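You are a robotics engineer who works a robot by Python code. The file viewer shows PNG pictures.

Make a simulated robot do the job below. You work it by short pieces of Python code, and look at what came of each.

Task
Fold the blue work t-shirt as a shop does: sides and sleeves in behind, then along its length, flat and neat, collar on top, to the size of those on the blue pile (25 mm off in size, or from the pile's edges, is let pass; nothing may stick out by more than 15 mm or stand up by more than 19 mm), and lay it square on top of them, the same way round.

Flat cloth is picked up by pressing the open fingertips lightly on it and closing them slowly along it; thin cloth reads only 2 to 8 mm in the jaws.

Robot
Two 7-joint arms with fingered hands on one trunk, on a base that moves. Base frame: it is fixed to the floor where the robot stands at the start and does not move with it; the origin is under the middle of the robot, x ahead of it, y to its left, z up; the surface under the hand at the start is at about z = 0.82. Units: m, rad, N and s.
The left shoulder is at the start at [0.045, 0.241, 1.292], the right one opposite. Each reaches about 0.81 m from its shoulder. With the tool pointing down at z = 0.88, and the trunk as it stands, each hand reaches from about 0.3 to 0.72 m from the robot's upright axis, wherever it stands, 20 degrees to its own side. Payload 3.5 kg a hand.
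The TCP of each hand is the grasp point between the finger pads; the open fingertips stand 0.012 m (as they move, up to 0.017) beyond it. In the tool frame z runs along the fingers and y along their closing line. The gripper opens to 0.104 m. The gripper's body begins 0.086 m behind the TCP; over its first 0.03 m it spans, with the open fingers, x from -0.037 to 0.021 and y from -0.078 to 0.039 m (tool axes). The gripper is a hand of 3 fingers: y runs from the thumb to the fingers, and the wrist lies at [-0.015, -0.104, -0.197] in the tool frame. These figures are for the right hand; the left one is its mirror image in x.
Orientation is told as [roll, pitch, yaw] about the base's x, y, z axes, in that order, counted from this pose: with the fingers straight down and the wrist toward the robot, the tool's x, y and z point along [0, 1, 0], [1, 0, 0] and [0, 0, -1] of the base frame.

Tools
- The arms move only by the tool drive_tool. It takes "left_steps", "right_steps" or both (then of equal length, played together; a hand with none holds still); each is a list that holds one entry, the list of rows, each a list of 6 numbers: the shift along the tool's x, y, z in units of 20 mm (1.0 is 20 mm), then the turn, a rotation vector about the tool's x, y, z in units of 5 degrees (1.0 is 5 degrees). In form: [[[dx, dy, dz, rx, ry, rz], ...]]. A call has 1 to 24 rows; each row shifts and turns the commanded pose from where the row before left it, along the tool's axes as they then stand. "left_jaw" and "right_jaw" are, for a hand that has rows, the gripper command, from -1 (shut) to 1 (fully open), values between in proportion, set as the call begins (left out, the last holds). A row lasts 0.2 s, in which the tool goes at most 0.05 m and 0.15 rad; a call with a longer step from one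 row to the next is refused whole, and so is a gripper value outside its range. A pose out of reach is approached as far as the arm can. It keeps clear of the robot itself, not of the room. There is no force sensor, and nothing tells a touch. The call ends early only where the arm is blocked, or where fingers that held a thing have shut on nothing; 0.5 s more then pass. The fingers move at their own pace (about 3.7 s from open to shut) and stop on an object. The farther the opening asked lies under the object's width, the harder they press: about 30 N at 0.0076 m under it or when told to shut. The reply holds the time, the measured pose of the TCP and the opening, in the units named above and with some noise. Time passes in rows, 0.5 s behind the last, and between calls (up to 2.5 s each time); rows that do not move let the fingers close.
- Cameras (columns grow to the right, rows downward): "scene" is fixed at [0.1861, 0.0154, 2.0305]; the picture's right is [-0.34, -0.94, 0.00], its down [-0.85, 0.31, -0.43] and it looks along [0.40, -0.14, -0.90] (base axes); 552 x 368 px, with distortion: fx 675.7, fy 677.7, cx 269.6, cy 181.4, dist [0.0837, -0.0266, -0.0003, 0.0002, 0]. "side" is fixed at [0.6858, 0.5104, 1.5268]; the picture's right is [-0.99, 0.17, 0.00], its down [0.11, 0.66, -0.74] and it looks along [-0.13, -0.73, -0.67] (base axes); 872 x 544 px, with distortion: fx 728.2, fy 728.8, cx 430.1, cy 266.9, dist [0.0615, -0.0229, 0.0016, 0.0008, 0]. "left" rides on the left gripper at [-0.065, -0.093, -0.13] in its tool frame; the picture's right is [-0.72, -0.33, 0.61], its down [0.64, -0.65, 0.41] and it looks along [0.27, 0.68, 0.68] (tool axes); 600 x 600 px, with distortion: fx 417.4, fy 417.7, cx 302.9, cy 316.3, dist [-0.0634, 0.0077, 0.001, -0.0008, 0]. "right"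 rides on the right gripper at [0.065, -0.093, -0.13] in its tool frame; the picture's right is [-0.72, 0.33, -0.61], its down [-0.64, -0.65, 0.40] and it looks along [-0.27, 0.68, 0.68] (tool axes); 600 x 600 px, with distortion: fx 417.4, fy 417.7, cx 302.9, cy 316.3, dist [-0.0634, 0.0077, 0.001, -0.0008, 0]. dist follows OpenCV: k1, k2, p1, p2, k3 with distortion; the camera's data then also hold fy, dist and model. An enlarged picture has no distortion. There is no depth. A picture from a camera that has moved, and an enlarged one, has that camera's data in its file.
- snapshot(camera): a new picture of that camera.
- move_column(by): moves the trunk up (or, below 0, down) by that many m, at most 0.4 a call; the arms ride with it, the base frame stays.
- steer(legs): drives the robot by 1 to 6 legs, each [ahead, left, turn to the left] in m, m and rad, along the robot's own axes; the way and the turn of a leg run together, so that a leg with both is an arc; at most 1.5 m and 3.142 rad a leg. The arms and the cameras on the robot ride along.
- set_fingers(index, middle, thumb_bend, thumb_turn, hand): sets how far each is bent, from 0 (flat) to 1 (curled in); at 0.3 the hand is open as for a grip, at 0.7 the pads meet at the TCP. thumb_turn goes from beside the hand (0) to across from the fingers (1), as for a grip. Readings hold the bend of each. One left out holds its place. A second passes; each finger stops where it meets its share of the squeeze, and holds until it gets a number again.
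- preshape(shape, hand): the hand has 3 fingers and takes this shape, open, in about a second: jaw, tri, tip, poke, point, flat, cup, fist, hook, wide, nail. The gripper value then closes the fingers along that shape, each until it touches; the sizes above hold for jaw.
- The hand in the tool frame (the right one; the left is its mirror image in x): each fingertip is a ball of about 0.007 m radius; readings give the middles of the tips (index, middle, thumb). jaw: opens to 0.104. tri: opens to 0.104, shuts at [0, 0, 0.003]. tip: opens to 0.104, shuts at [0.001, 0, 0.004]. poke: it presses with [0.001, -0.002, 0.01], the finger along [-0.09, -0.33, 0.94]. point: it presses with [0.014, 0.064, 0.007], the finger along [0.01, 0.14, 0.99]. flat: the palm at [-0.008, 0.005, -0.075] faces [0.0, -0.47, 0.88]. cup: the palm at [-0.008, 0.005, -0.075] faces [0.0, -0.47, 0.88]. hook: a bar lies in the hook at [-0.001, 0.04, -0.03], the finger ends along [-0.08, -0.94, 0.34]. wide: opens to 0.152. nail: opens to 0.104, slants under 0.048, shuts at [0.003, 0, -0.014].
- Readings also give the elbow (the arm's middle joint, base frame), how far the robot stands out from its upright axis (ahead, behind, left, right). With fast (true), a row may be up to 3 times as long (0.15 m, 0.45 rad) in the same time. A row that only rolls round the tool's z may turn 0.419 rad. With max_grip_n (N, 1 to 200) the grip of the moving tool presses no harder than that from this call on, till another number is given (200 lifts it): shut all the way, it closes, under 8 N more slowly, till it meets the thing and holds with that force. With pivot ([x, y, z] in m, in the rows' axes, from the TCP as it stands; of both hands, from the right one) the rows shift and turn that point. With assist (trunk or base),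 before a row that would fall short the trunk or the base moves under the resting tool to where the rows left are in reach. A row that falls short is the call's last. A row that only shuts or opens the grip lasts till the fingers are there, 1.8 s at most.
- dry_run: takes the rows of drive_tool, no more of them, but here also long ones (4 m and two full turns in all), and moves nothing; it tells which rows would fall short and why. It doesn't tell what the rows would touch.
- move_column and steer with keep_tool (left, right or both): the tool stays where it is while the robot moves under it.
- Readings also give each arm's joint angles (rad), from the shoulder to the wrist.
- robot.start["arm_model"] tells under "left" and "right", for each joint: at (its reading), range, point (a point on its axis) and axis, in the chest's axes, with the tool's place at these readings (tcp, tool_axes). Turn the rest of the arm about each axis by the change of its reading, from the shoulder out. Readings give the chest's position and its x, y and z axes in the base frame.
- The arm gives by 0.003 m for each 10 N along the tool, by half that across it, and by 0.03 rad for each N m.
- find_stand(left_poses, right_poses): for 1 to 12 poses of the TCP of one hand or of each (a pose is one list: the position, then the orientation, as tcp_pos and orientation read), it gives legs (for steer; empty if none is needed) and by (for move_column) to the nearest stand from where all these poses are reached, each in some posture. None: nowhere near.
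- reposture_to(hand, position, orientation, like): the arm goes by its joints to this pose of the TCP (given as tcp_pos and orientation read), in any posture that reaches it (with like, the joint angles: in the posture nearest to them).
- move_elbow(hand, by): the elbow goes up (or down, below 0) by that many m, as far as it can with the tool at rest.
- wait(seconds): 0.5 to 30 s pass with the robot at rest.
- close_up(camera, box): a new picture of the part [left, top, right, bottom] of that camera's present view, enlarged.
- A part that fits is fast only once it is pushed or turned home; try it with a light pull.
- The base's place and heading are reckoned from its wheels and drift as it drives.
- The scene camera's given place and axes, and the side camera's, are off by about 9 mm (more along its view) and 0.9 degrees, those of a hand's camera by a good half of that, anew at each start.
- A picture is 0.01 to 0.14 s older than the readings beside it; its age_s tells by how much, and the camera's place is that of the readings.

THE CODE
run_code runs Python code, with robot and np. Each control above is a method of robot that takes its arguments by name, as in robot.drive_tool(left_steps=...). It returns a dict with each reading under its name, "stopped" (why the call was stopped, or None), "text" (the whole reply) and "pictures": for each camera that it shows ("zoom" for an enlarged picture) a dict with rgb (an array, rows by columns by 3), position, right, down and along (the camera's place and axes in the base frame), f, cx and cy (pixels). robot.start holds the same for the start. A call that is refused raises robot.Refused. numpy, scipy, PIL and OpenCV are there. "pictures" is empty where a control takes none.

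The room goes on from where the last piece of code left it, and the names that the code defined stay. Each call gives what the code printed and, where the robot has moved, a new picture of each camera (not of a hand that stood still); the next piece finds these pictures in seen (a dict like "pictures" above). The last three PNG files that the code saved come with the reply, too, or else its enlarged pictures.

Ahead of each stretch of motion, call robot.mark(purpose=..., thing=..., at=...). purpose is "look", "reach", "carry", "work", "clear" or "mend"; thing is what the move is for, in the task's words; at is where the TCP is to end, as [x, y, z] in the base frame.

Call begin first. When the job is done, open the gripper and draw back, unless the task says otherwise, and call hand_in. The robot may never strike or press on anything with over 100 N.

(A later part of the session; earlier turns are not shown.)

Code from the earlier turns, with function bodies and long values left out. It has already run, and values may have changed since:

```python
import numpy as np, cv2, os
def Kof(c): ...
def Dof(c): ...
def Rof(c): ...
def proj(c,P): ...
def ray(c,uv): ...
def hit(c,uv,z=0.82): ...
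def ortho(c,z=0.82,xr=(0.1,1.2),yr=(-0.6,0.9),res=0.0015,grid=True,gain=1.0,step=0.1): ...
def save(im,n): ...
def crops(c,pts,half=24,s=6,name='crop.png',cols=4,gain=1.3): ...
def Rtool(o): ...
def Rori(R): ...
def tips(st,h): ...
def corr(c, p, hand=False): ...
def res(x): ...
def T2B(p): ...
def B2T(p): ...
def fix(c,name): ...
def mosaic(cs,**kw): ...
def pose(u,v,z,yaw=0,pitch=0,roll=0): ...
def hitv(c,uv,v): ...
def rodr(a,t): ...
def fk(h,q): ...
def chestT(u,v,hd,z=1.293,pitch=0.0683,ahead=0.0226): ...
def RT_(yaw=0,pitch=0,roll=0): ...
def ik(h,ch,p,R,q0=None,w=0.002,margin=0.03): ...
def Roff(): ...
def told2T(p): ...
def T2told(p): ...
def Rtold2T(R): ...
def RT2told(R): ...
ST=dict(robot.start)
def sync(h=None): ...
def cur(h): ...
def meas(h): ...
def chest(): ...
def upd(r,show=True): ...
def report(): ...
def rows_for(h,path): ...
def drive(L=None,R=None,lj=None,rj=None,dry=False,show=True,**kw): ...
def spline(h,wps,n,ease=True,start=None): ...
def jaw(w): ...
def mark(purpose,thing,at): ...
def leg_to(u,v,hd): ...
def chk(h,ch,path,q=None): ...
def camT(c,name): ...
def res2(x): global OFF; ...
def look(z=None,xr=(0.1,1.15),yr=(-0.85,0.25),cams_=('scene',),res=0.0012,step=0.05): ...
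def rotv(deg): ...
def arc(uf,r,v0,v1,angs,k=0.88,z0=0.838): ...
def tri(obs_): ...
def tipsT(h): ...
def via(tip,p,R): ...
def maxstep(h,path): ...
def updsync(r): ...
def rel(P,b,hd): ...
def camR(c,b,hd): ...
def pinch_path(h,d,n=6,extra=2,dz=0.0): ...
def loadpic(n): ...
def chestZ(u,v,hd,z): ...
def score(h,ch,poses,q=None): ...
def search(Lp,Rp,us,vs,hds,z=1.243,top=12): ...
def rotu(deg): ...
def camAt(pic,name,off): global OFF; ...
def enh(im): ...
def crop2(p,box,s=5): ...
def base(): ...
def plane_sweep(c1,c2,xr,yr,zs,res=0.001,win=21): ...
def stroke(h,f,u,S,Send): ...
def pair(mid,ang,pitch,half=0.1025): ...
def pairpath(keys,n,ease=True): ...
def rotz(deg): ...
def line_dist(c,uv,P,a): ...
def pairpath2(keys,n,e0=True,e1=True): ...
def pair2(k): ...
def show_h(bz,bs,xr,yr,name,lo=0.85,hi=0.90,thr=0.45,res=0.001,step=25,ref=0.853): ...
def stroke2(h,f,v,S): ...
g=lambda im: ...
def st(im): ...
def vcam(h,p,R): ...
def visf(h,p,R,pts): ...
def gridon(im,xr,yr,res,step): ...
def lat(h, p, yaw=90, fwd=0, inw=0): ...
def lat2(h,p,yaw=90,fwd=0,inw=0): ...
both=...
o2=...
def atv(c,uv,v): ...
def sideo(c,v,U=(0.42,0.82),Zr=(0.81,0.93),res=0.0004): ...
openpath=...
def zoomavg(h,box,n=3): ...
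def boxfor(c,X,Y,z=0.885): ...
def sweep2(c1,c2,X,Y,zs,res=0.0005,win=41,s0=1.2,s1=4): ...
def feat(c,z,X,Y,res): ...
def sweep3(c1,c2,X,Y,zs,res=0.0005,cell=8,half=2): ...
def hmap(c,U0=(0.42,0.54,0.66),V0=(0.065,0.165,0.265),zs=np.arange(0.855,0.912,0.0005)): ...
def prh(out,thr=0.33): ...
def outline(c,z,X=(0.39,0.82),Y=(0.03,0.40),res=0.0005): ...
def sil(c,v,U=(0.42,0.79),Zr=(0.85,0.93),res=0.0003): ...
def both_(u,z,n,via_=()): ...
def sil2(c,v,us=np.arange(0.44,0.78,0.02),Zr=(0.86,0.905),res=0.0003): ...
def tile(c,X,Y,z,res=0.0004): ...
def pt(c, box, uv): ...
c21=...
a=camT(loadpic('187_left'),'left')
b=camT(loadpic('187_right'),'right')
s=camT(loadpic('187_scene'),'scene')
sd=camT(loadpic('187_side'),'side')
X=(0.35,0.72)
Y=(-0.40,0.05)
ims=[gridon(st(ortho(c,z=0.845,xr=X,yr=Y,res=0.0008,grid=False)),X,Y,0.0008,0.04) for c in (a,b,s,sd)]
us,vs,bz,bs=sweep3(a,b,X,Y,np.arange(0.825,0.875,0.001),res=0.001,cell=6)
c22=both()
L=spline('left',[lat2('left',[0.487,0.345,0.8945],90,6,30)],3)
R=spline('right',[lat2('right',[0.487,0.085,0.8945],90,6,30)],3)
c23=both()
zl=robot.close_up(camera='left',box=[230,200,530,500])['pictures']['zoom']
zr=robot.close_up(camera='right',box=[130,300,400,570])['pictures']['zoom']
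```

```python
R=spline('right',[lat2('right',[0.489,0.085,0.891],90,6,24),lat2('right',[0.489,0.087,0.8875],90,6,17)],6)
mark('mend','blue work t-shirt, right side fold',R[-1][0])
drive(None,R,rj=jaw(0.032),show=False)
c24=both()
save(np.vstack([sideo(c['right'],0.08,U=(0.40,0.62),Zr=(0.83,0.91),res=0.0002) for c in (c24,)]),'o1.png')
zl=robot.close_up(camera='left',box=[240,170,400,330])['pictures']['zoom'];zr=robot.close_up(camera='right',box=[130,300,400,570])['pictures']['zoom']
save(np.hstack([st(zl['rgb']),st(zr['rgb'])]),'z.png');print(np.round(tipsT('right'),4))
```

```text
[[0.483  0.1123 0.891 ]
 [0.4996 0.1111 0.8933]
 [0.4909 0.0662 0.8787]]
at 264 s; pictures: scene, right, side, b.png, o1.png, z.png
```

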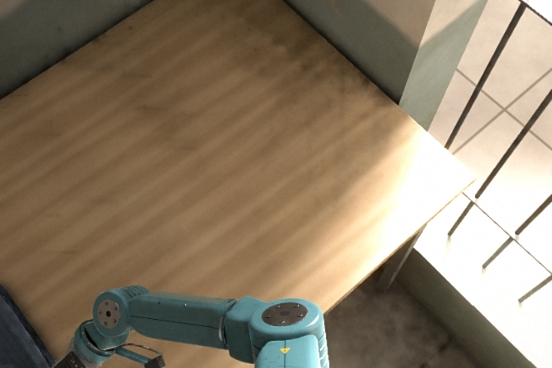

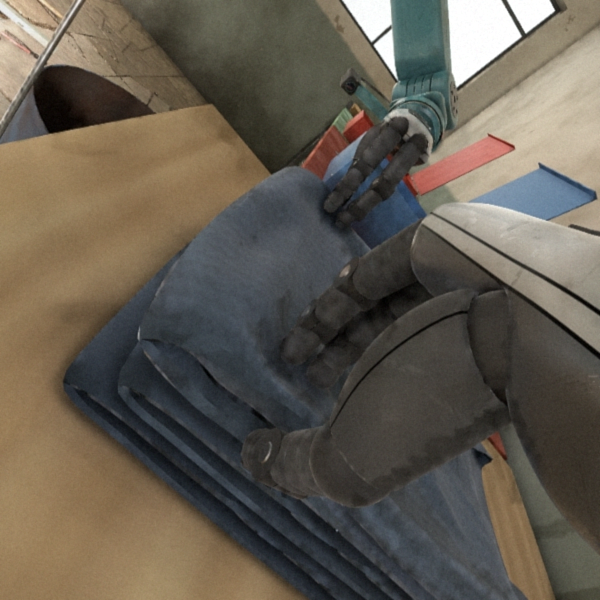

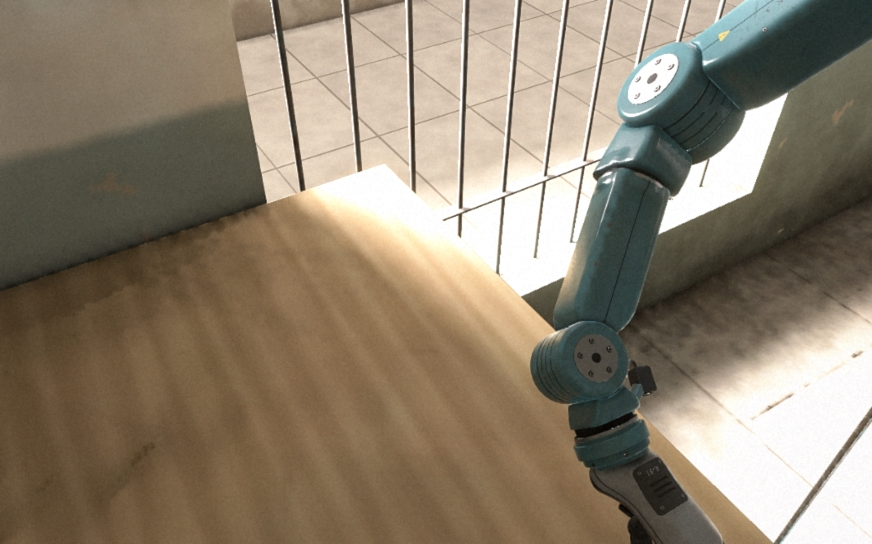

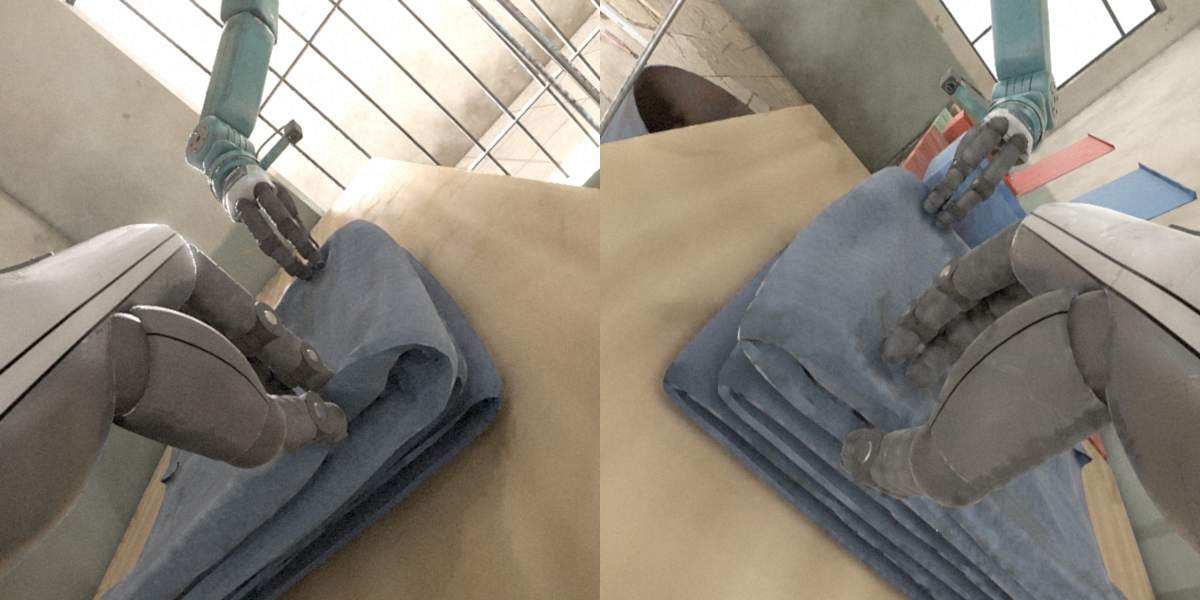

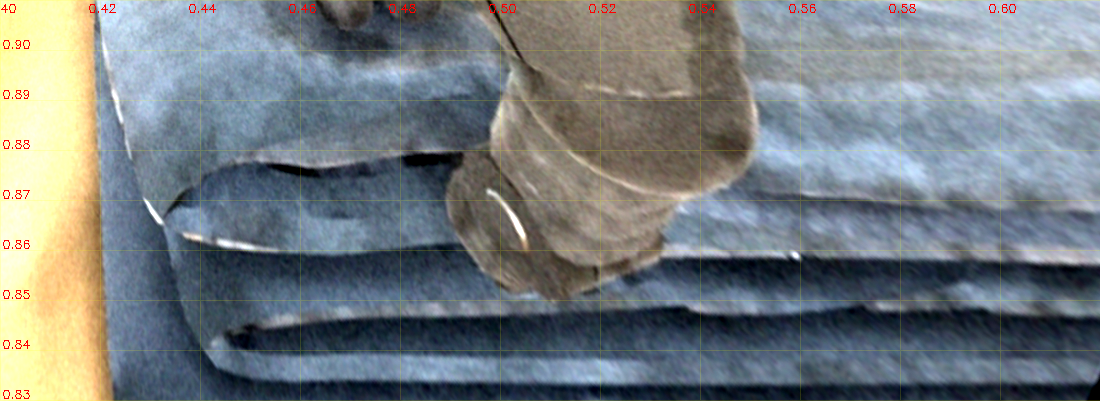

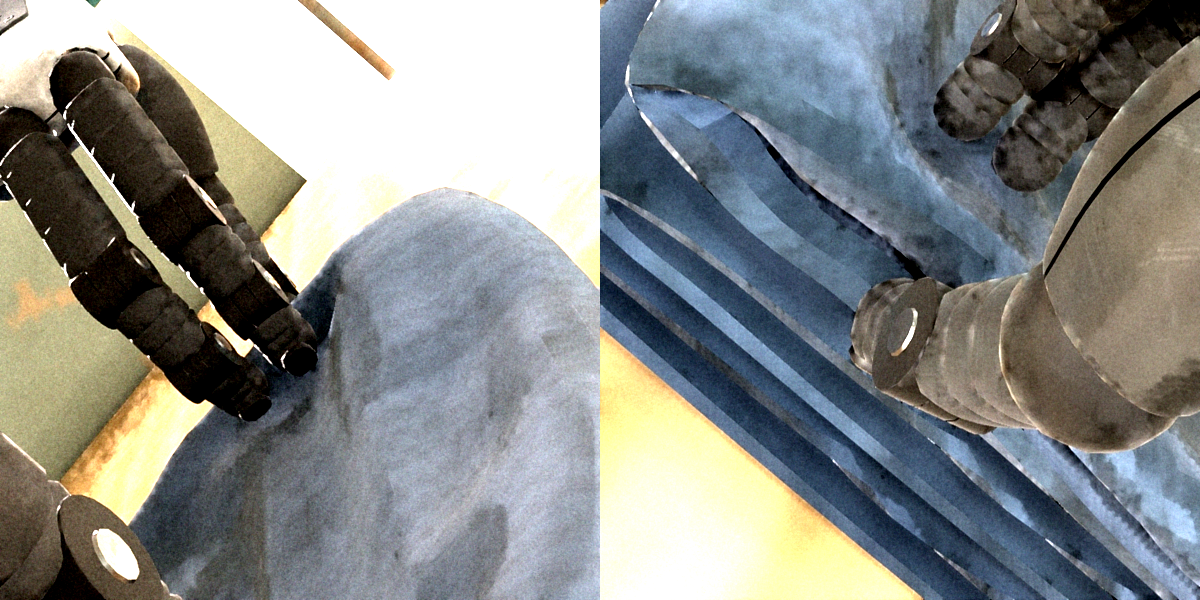

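```python
R=spline('right',[lat2('right',[0.489,0.092,0.8865],90,6,17)],4);R+=[R[-1]]*3
drive(None,R,rj=-1,show=False)
drive(None,spline('right',[lat2('right',[0.487,0.086,0.8945],90,6,24)],4),show=False)
c25=both()
save(np.vstack([sideo(c['right'],0.08,U=(0.40,0.62),Zr=(0.83,0.91),res=0.0002) for c in (c25,)]),'o1.png')
zl=robot.close_up(camera='left',box=[240,170,400,330])['pictures']['zoom'];zr=robot.close_up(camera='right',box=[130,300,400,570])['pictures']['zoom']
save(np.hstack([st(zl['rgb']),st(zr['rgb'])]),'z.png');print(np.round(tipsT('right'),4))
```

```text
[[0.4814 0.0931 0.8919]
 [0.4979 0.0926 0.8937]
 [0.488  0.0783 0.888 ]]
at 268 s; pictures: scene, right, side, b.png, o1.png, z.png
```

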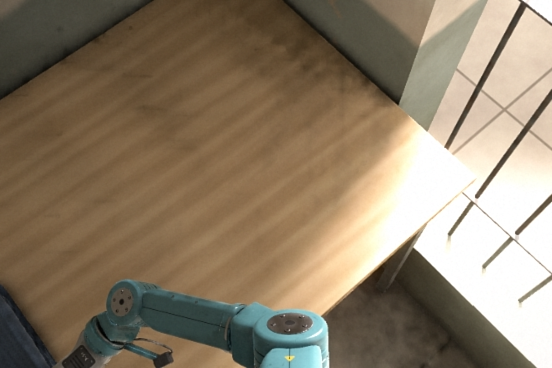

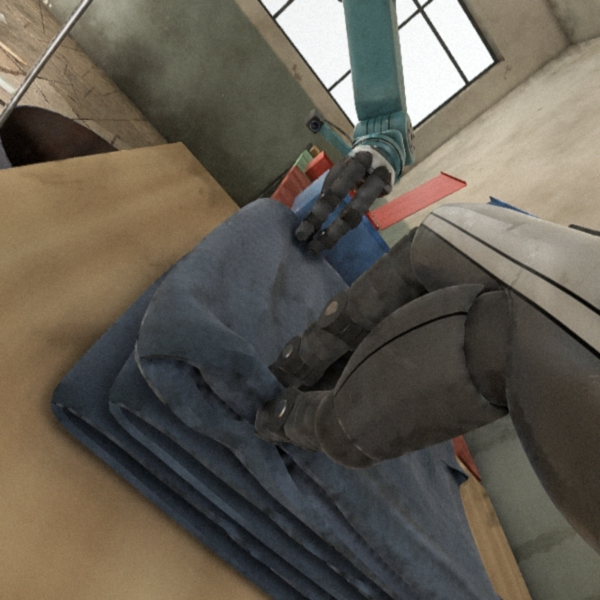

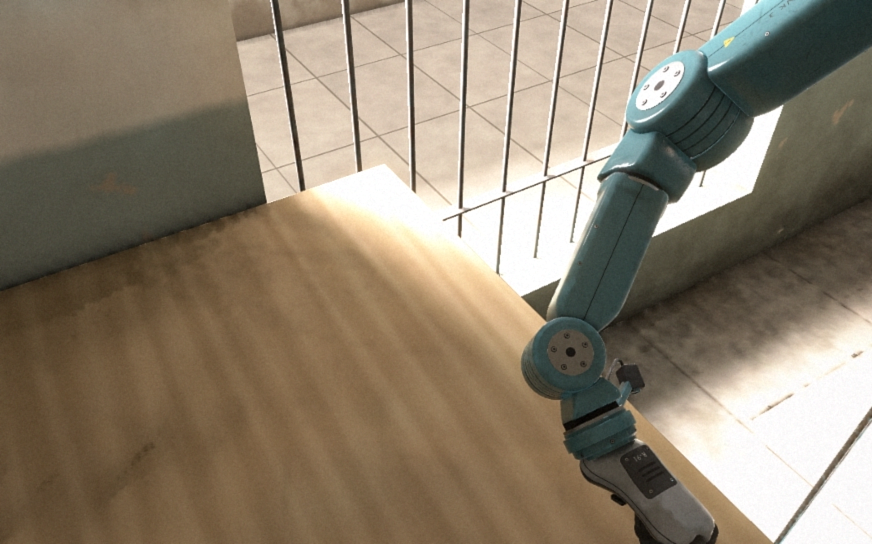

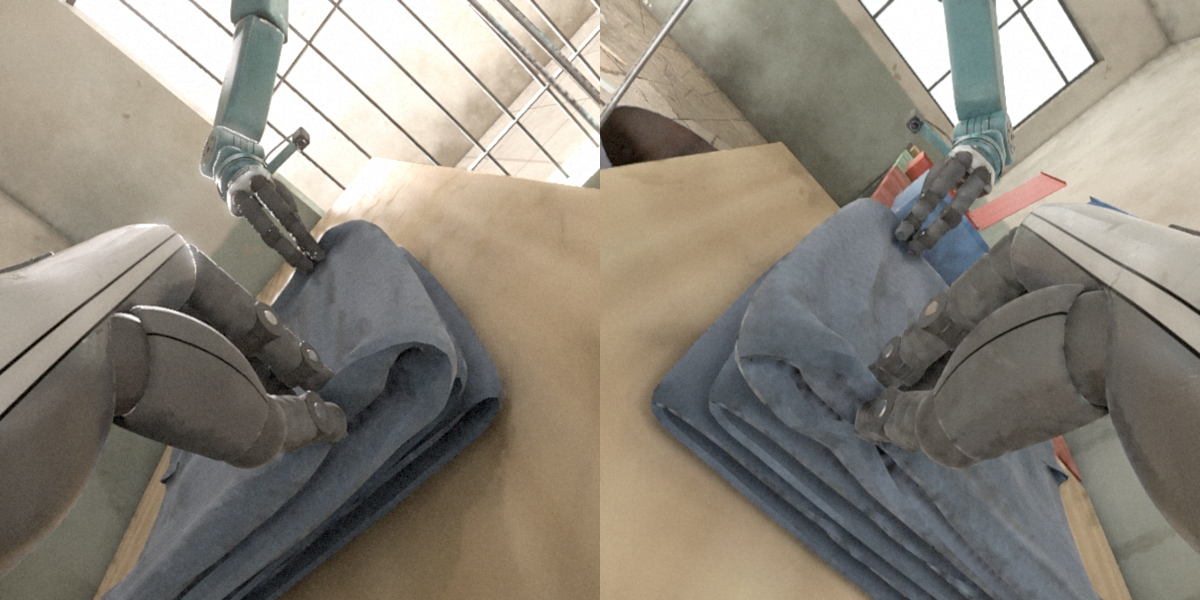

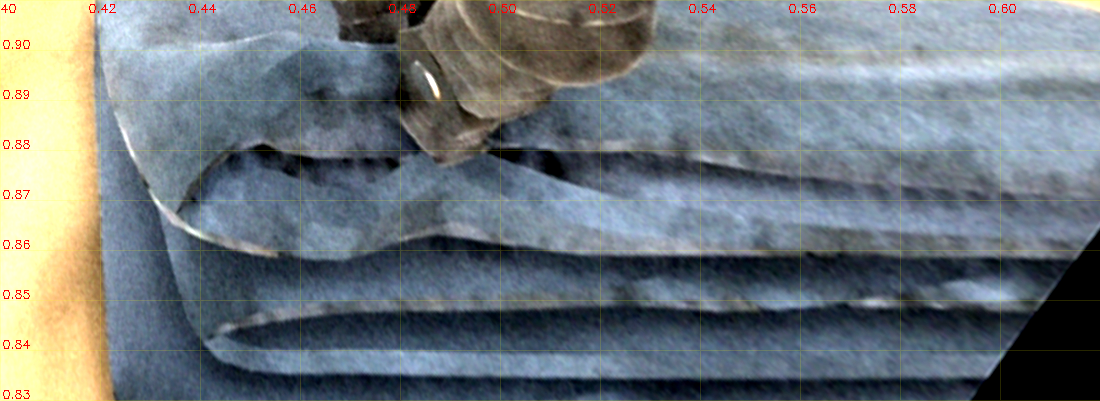

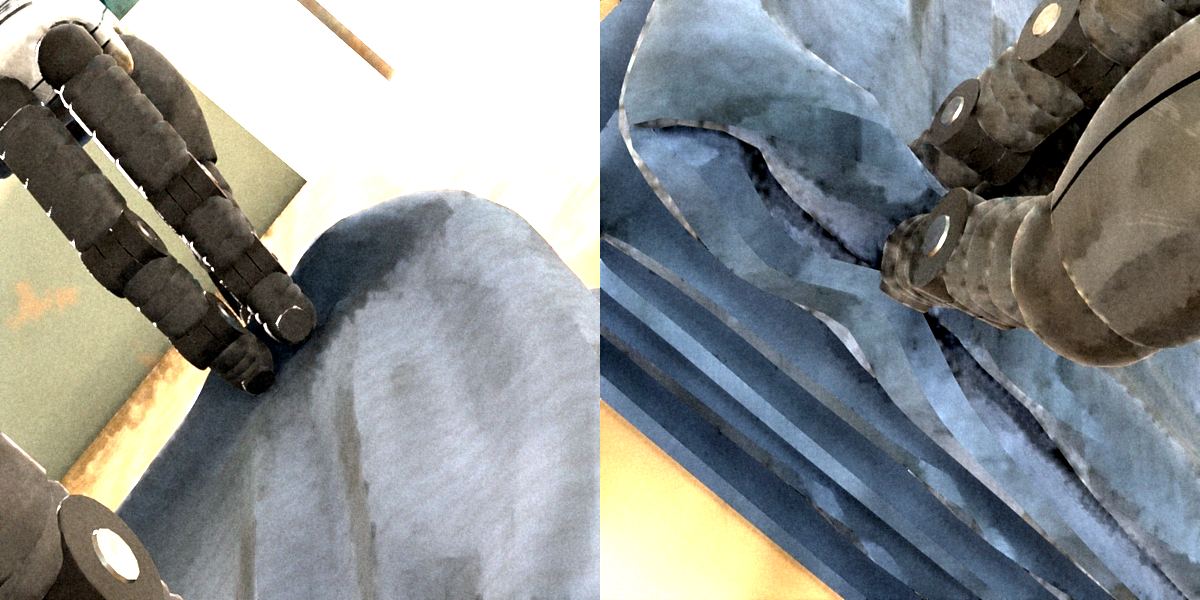

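```python
drive(spline('left',[lat2('left',[0.484,0.346,0.902],90,6,30)],3),spline('right',[lat2('right',[0.484,0.085,0.904],90,6,28)],3),show=False)
c26=both()
save(np.vstack([sideo(c26['left'],0.352,U=(0.40,0.62),Zr=(0.83,0.91),res=0.0002),sideo(c26['right'],0.08,U=(0.40,0.62),Zr=(0.83,0.91),res=0.0002)]),'o1.png')
zl=robot.close_up(camera='left',box=[200,300,470,570])['pictures']['zoom'];zr=robot.close_up(camera='right',box=[130,300,400,570])['pictures']['zoom']
save(np.hstack([st(zl['rgb']),st(zr['rgb'])]),'z.png');print(np.round(tipsT('right'),4))
```

```text
[[0.4781 0.0921 0.9024]
 [0.4946 0.0916 0.9041]
 [0.4848 0.0777 0.8975]]
at 270 s; pictures: scene, right, left, side, b.png, o1.png, z.png
```

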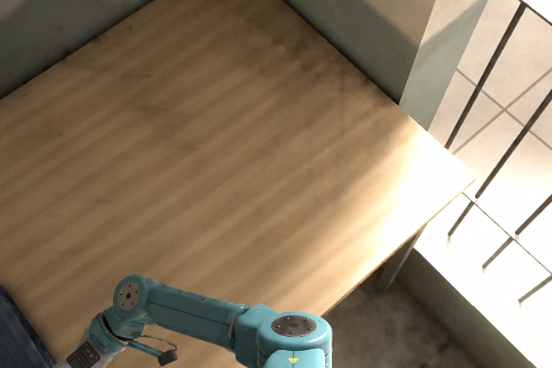

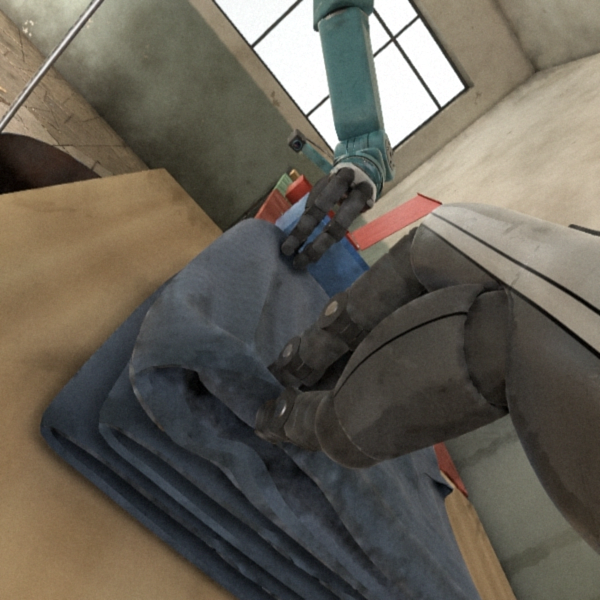

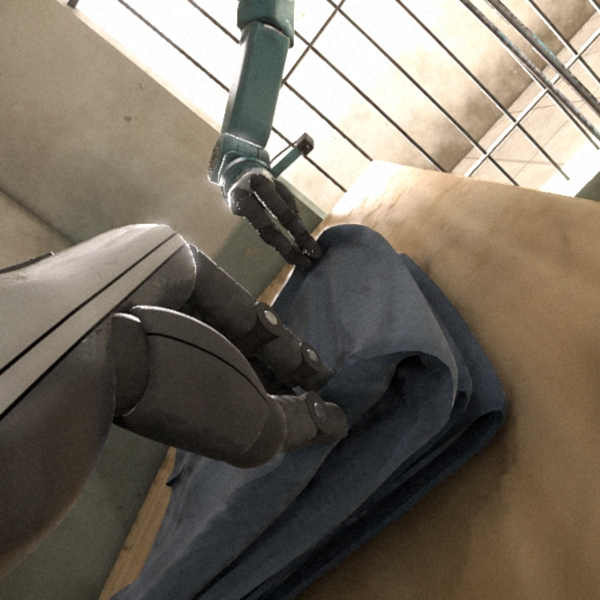

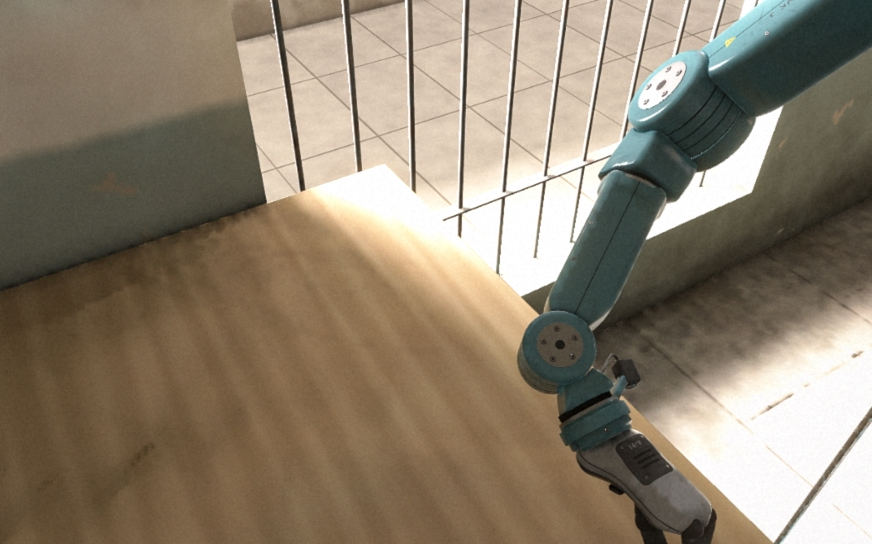

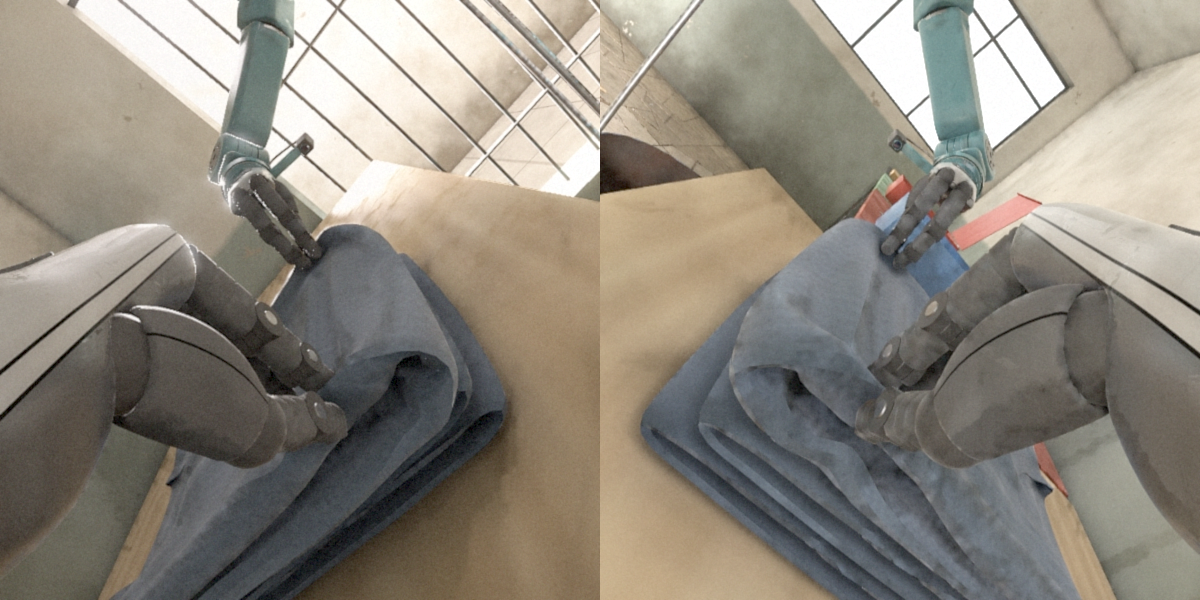

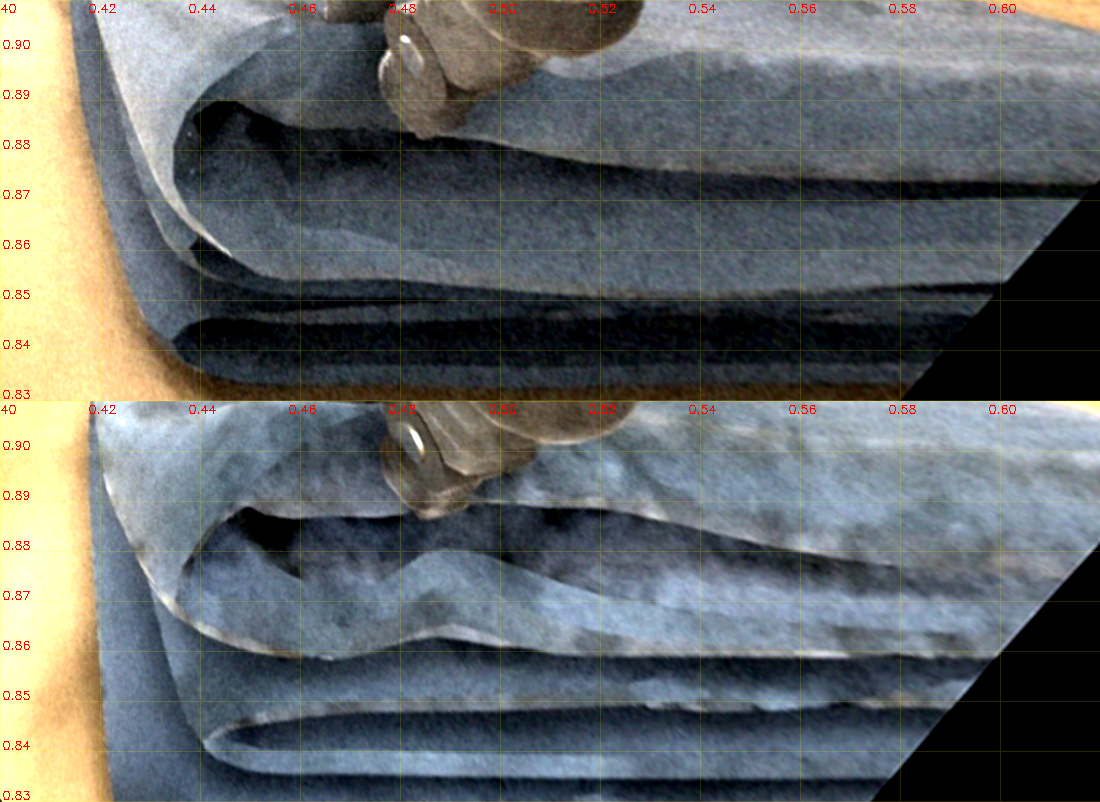

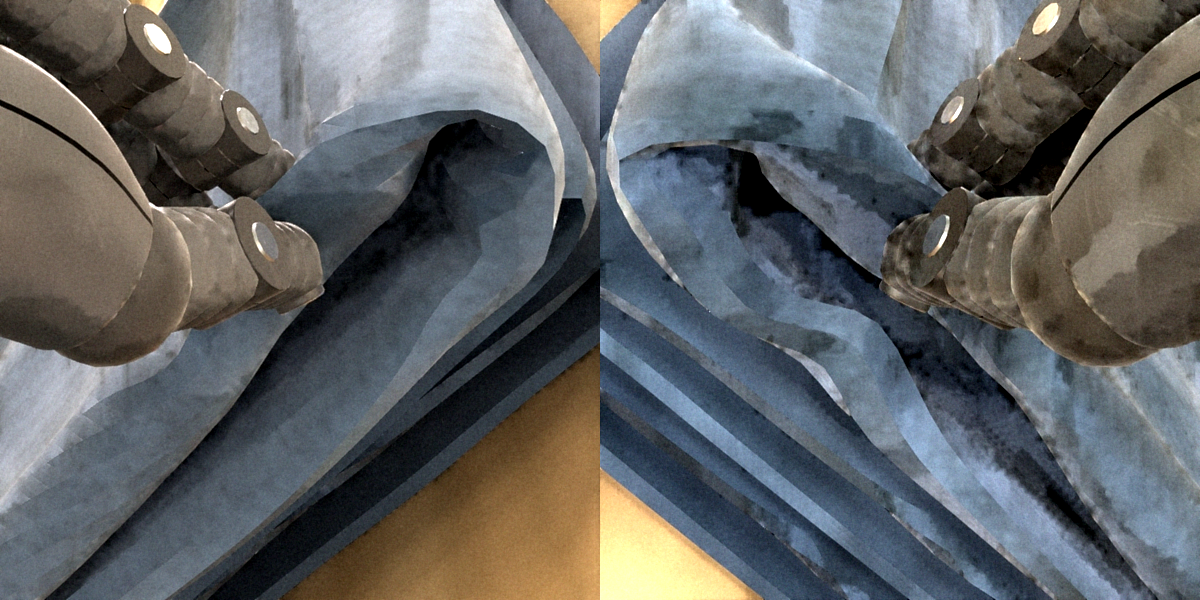

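```python
L=spline('left',[lat2('left',[0.470,0.347,0.898],90,6,33),lat2('left',[0.463,0.348,0.886],90,6,36)],9)
R=spline('right',[lat2('right',[0.470,0.084,0.899],90,6,32),lat2('right',[0.463,0.083,0.886],90,6,36)],9)
mark('mend','blue work t-shirt, top half',R[-1][0])
drive(L,R,show=False)
c27=both()
save(np.vstack([sideo(c27['left'],0.352,U=(0.38,0.62),Zr=(0.83,0.91),res=0.0002),sideo(c27['right'],0.08,U=(0.38,0.62),Zr=(0.83,0.91),res=0.0002)]),'o1.png')
save(np.vstack([np.hstack([sideo(c[h],v,U=(0.70,0.83),Zr=(0.845,0.905),res=0.00025) for h,v in (('left',0.277),('right',0.137))]) for c in (c21,c22,c27)]),'z.png')
```

```text
at 272 s; pictures: scene, right, left, side, b.png, o1.png, z.png
```

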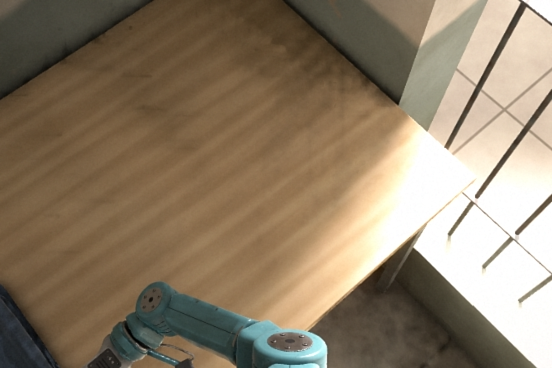

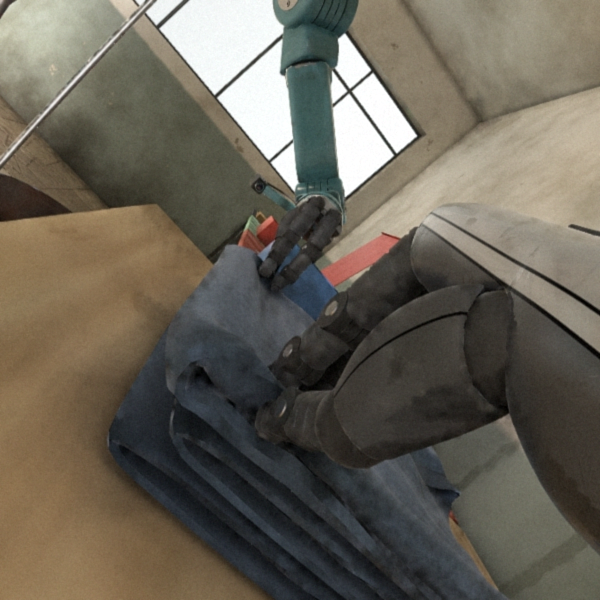

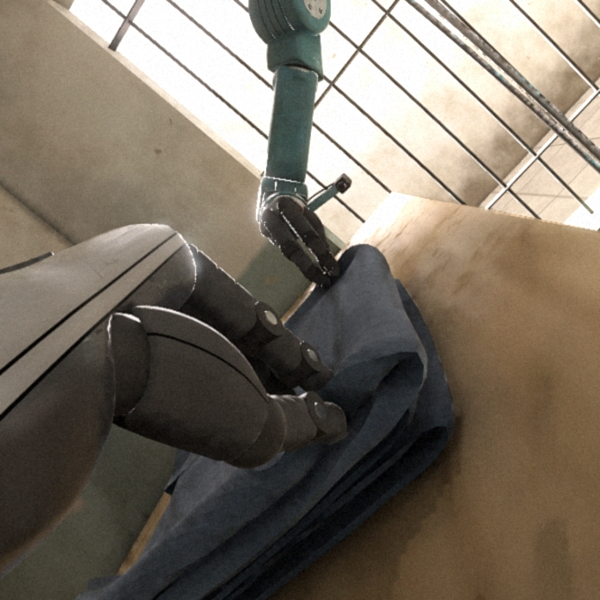

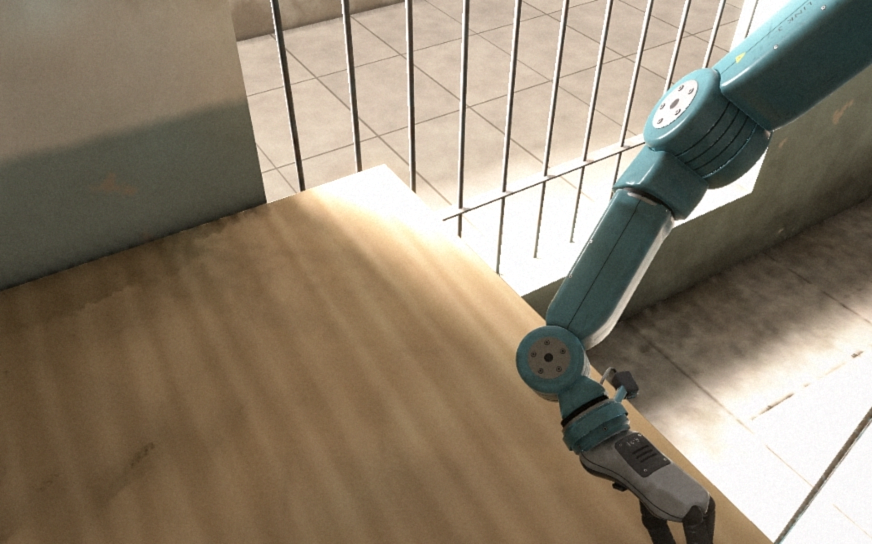

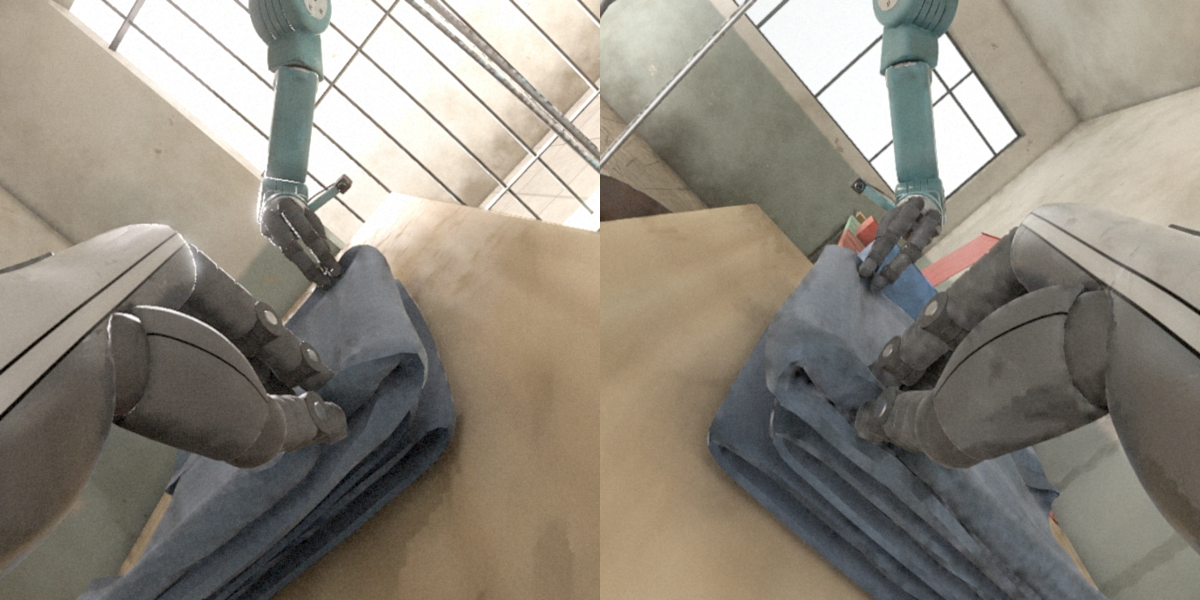

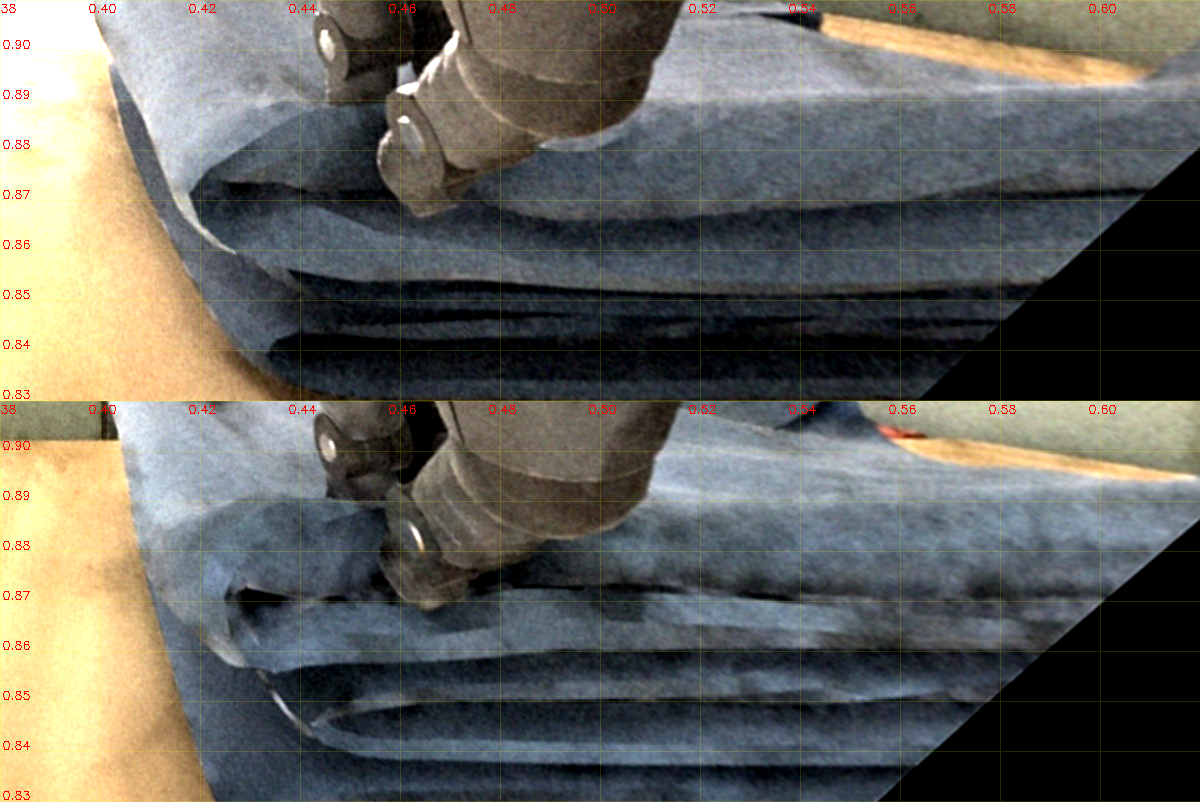

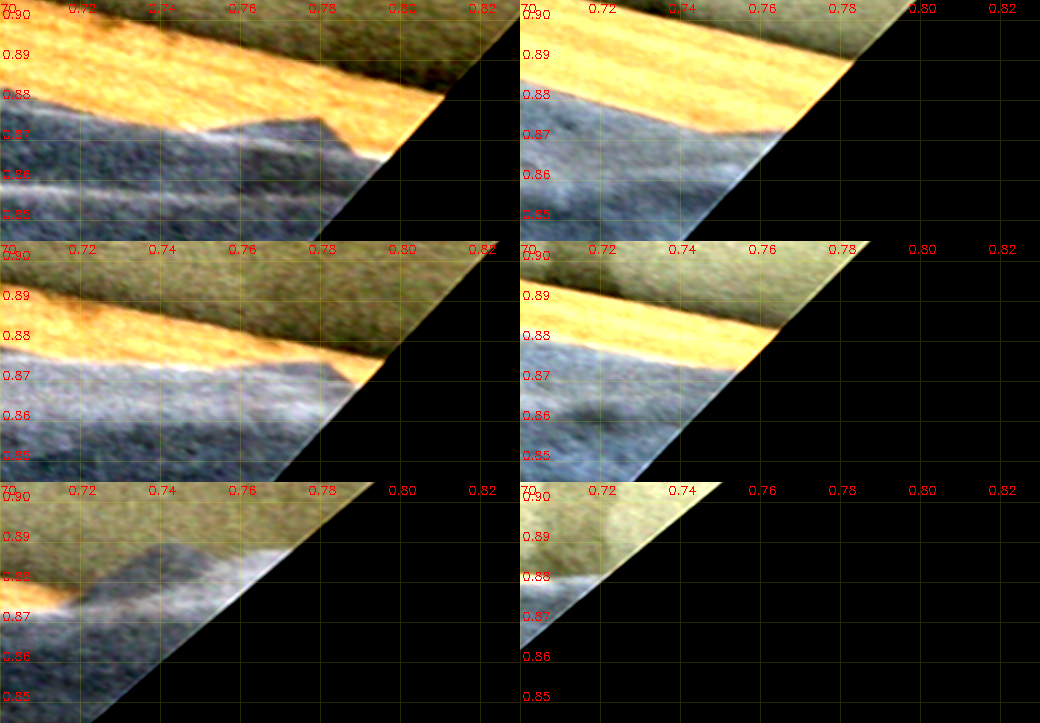

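```python
L=spline('left',[lat2('left',[0.467,0.348,0.885],90,6,36)],2);R=spline('right',[lat2('right',[0.467,0.083,0.885],90,6,36)],2)
drive(L,R,show=False)
mark('clear','blue work t-shirt',L[-1][0])
drive(openpath('left',0.004),openpath('right',0.004),lj=jaw(0.022),rj=jaw(0.022),show=False)
pl=np.array([0.42,0.385,0.985]);pr=np.array([0.42,0.045,0.985])
L=spline('left',[lat2('left',[0.466,0.365,0.895],90,6,33),lat2('left',[0.458,0.378,0.935],78,4,20),(pl,rotz(-22)@rotv(6)@RT_(0))],20)
R=spline('right',[lat2('right',[0.466,0.066,0.895],90,6,33),lat2('right',[0.458,0.053,0.935],78,4,20),(pr,rotz(22)@rotv(6)@RT_(0))],20)
t=robot.dry_run(left_steps=[rows_for('left',L)[0]],right_steps=[rows_for('right',R)[0]])['text'];print(t[:100],maxstep('left',L))
if t.startswith('every') and maxstep('left',L)[1]<0.149:
    mark('clear','blue work t-shirt',pl)
    drive(L,R,show=False)
    c28=both(); print([np.round(c28[h]['position'],3) for h in c28])
    o2(c28,z=0.872,X=(0.38,0.82))
```

```text
every row is in reach
left fingertips at the last pose, as now bent (base frame): [[0.262, 0.504, 0. (np.float64(0.0138), np.float64(0.106))
[array([0.32 , 0.352, 1.129]), array([0.324, 0.074, 1.124])]
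at 283 s; pictures: scene, right, left, side, b.png, o1.png
```

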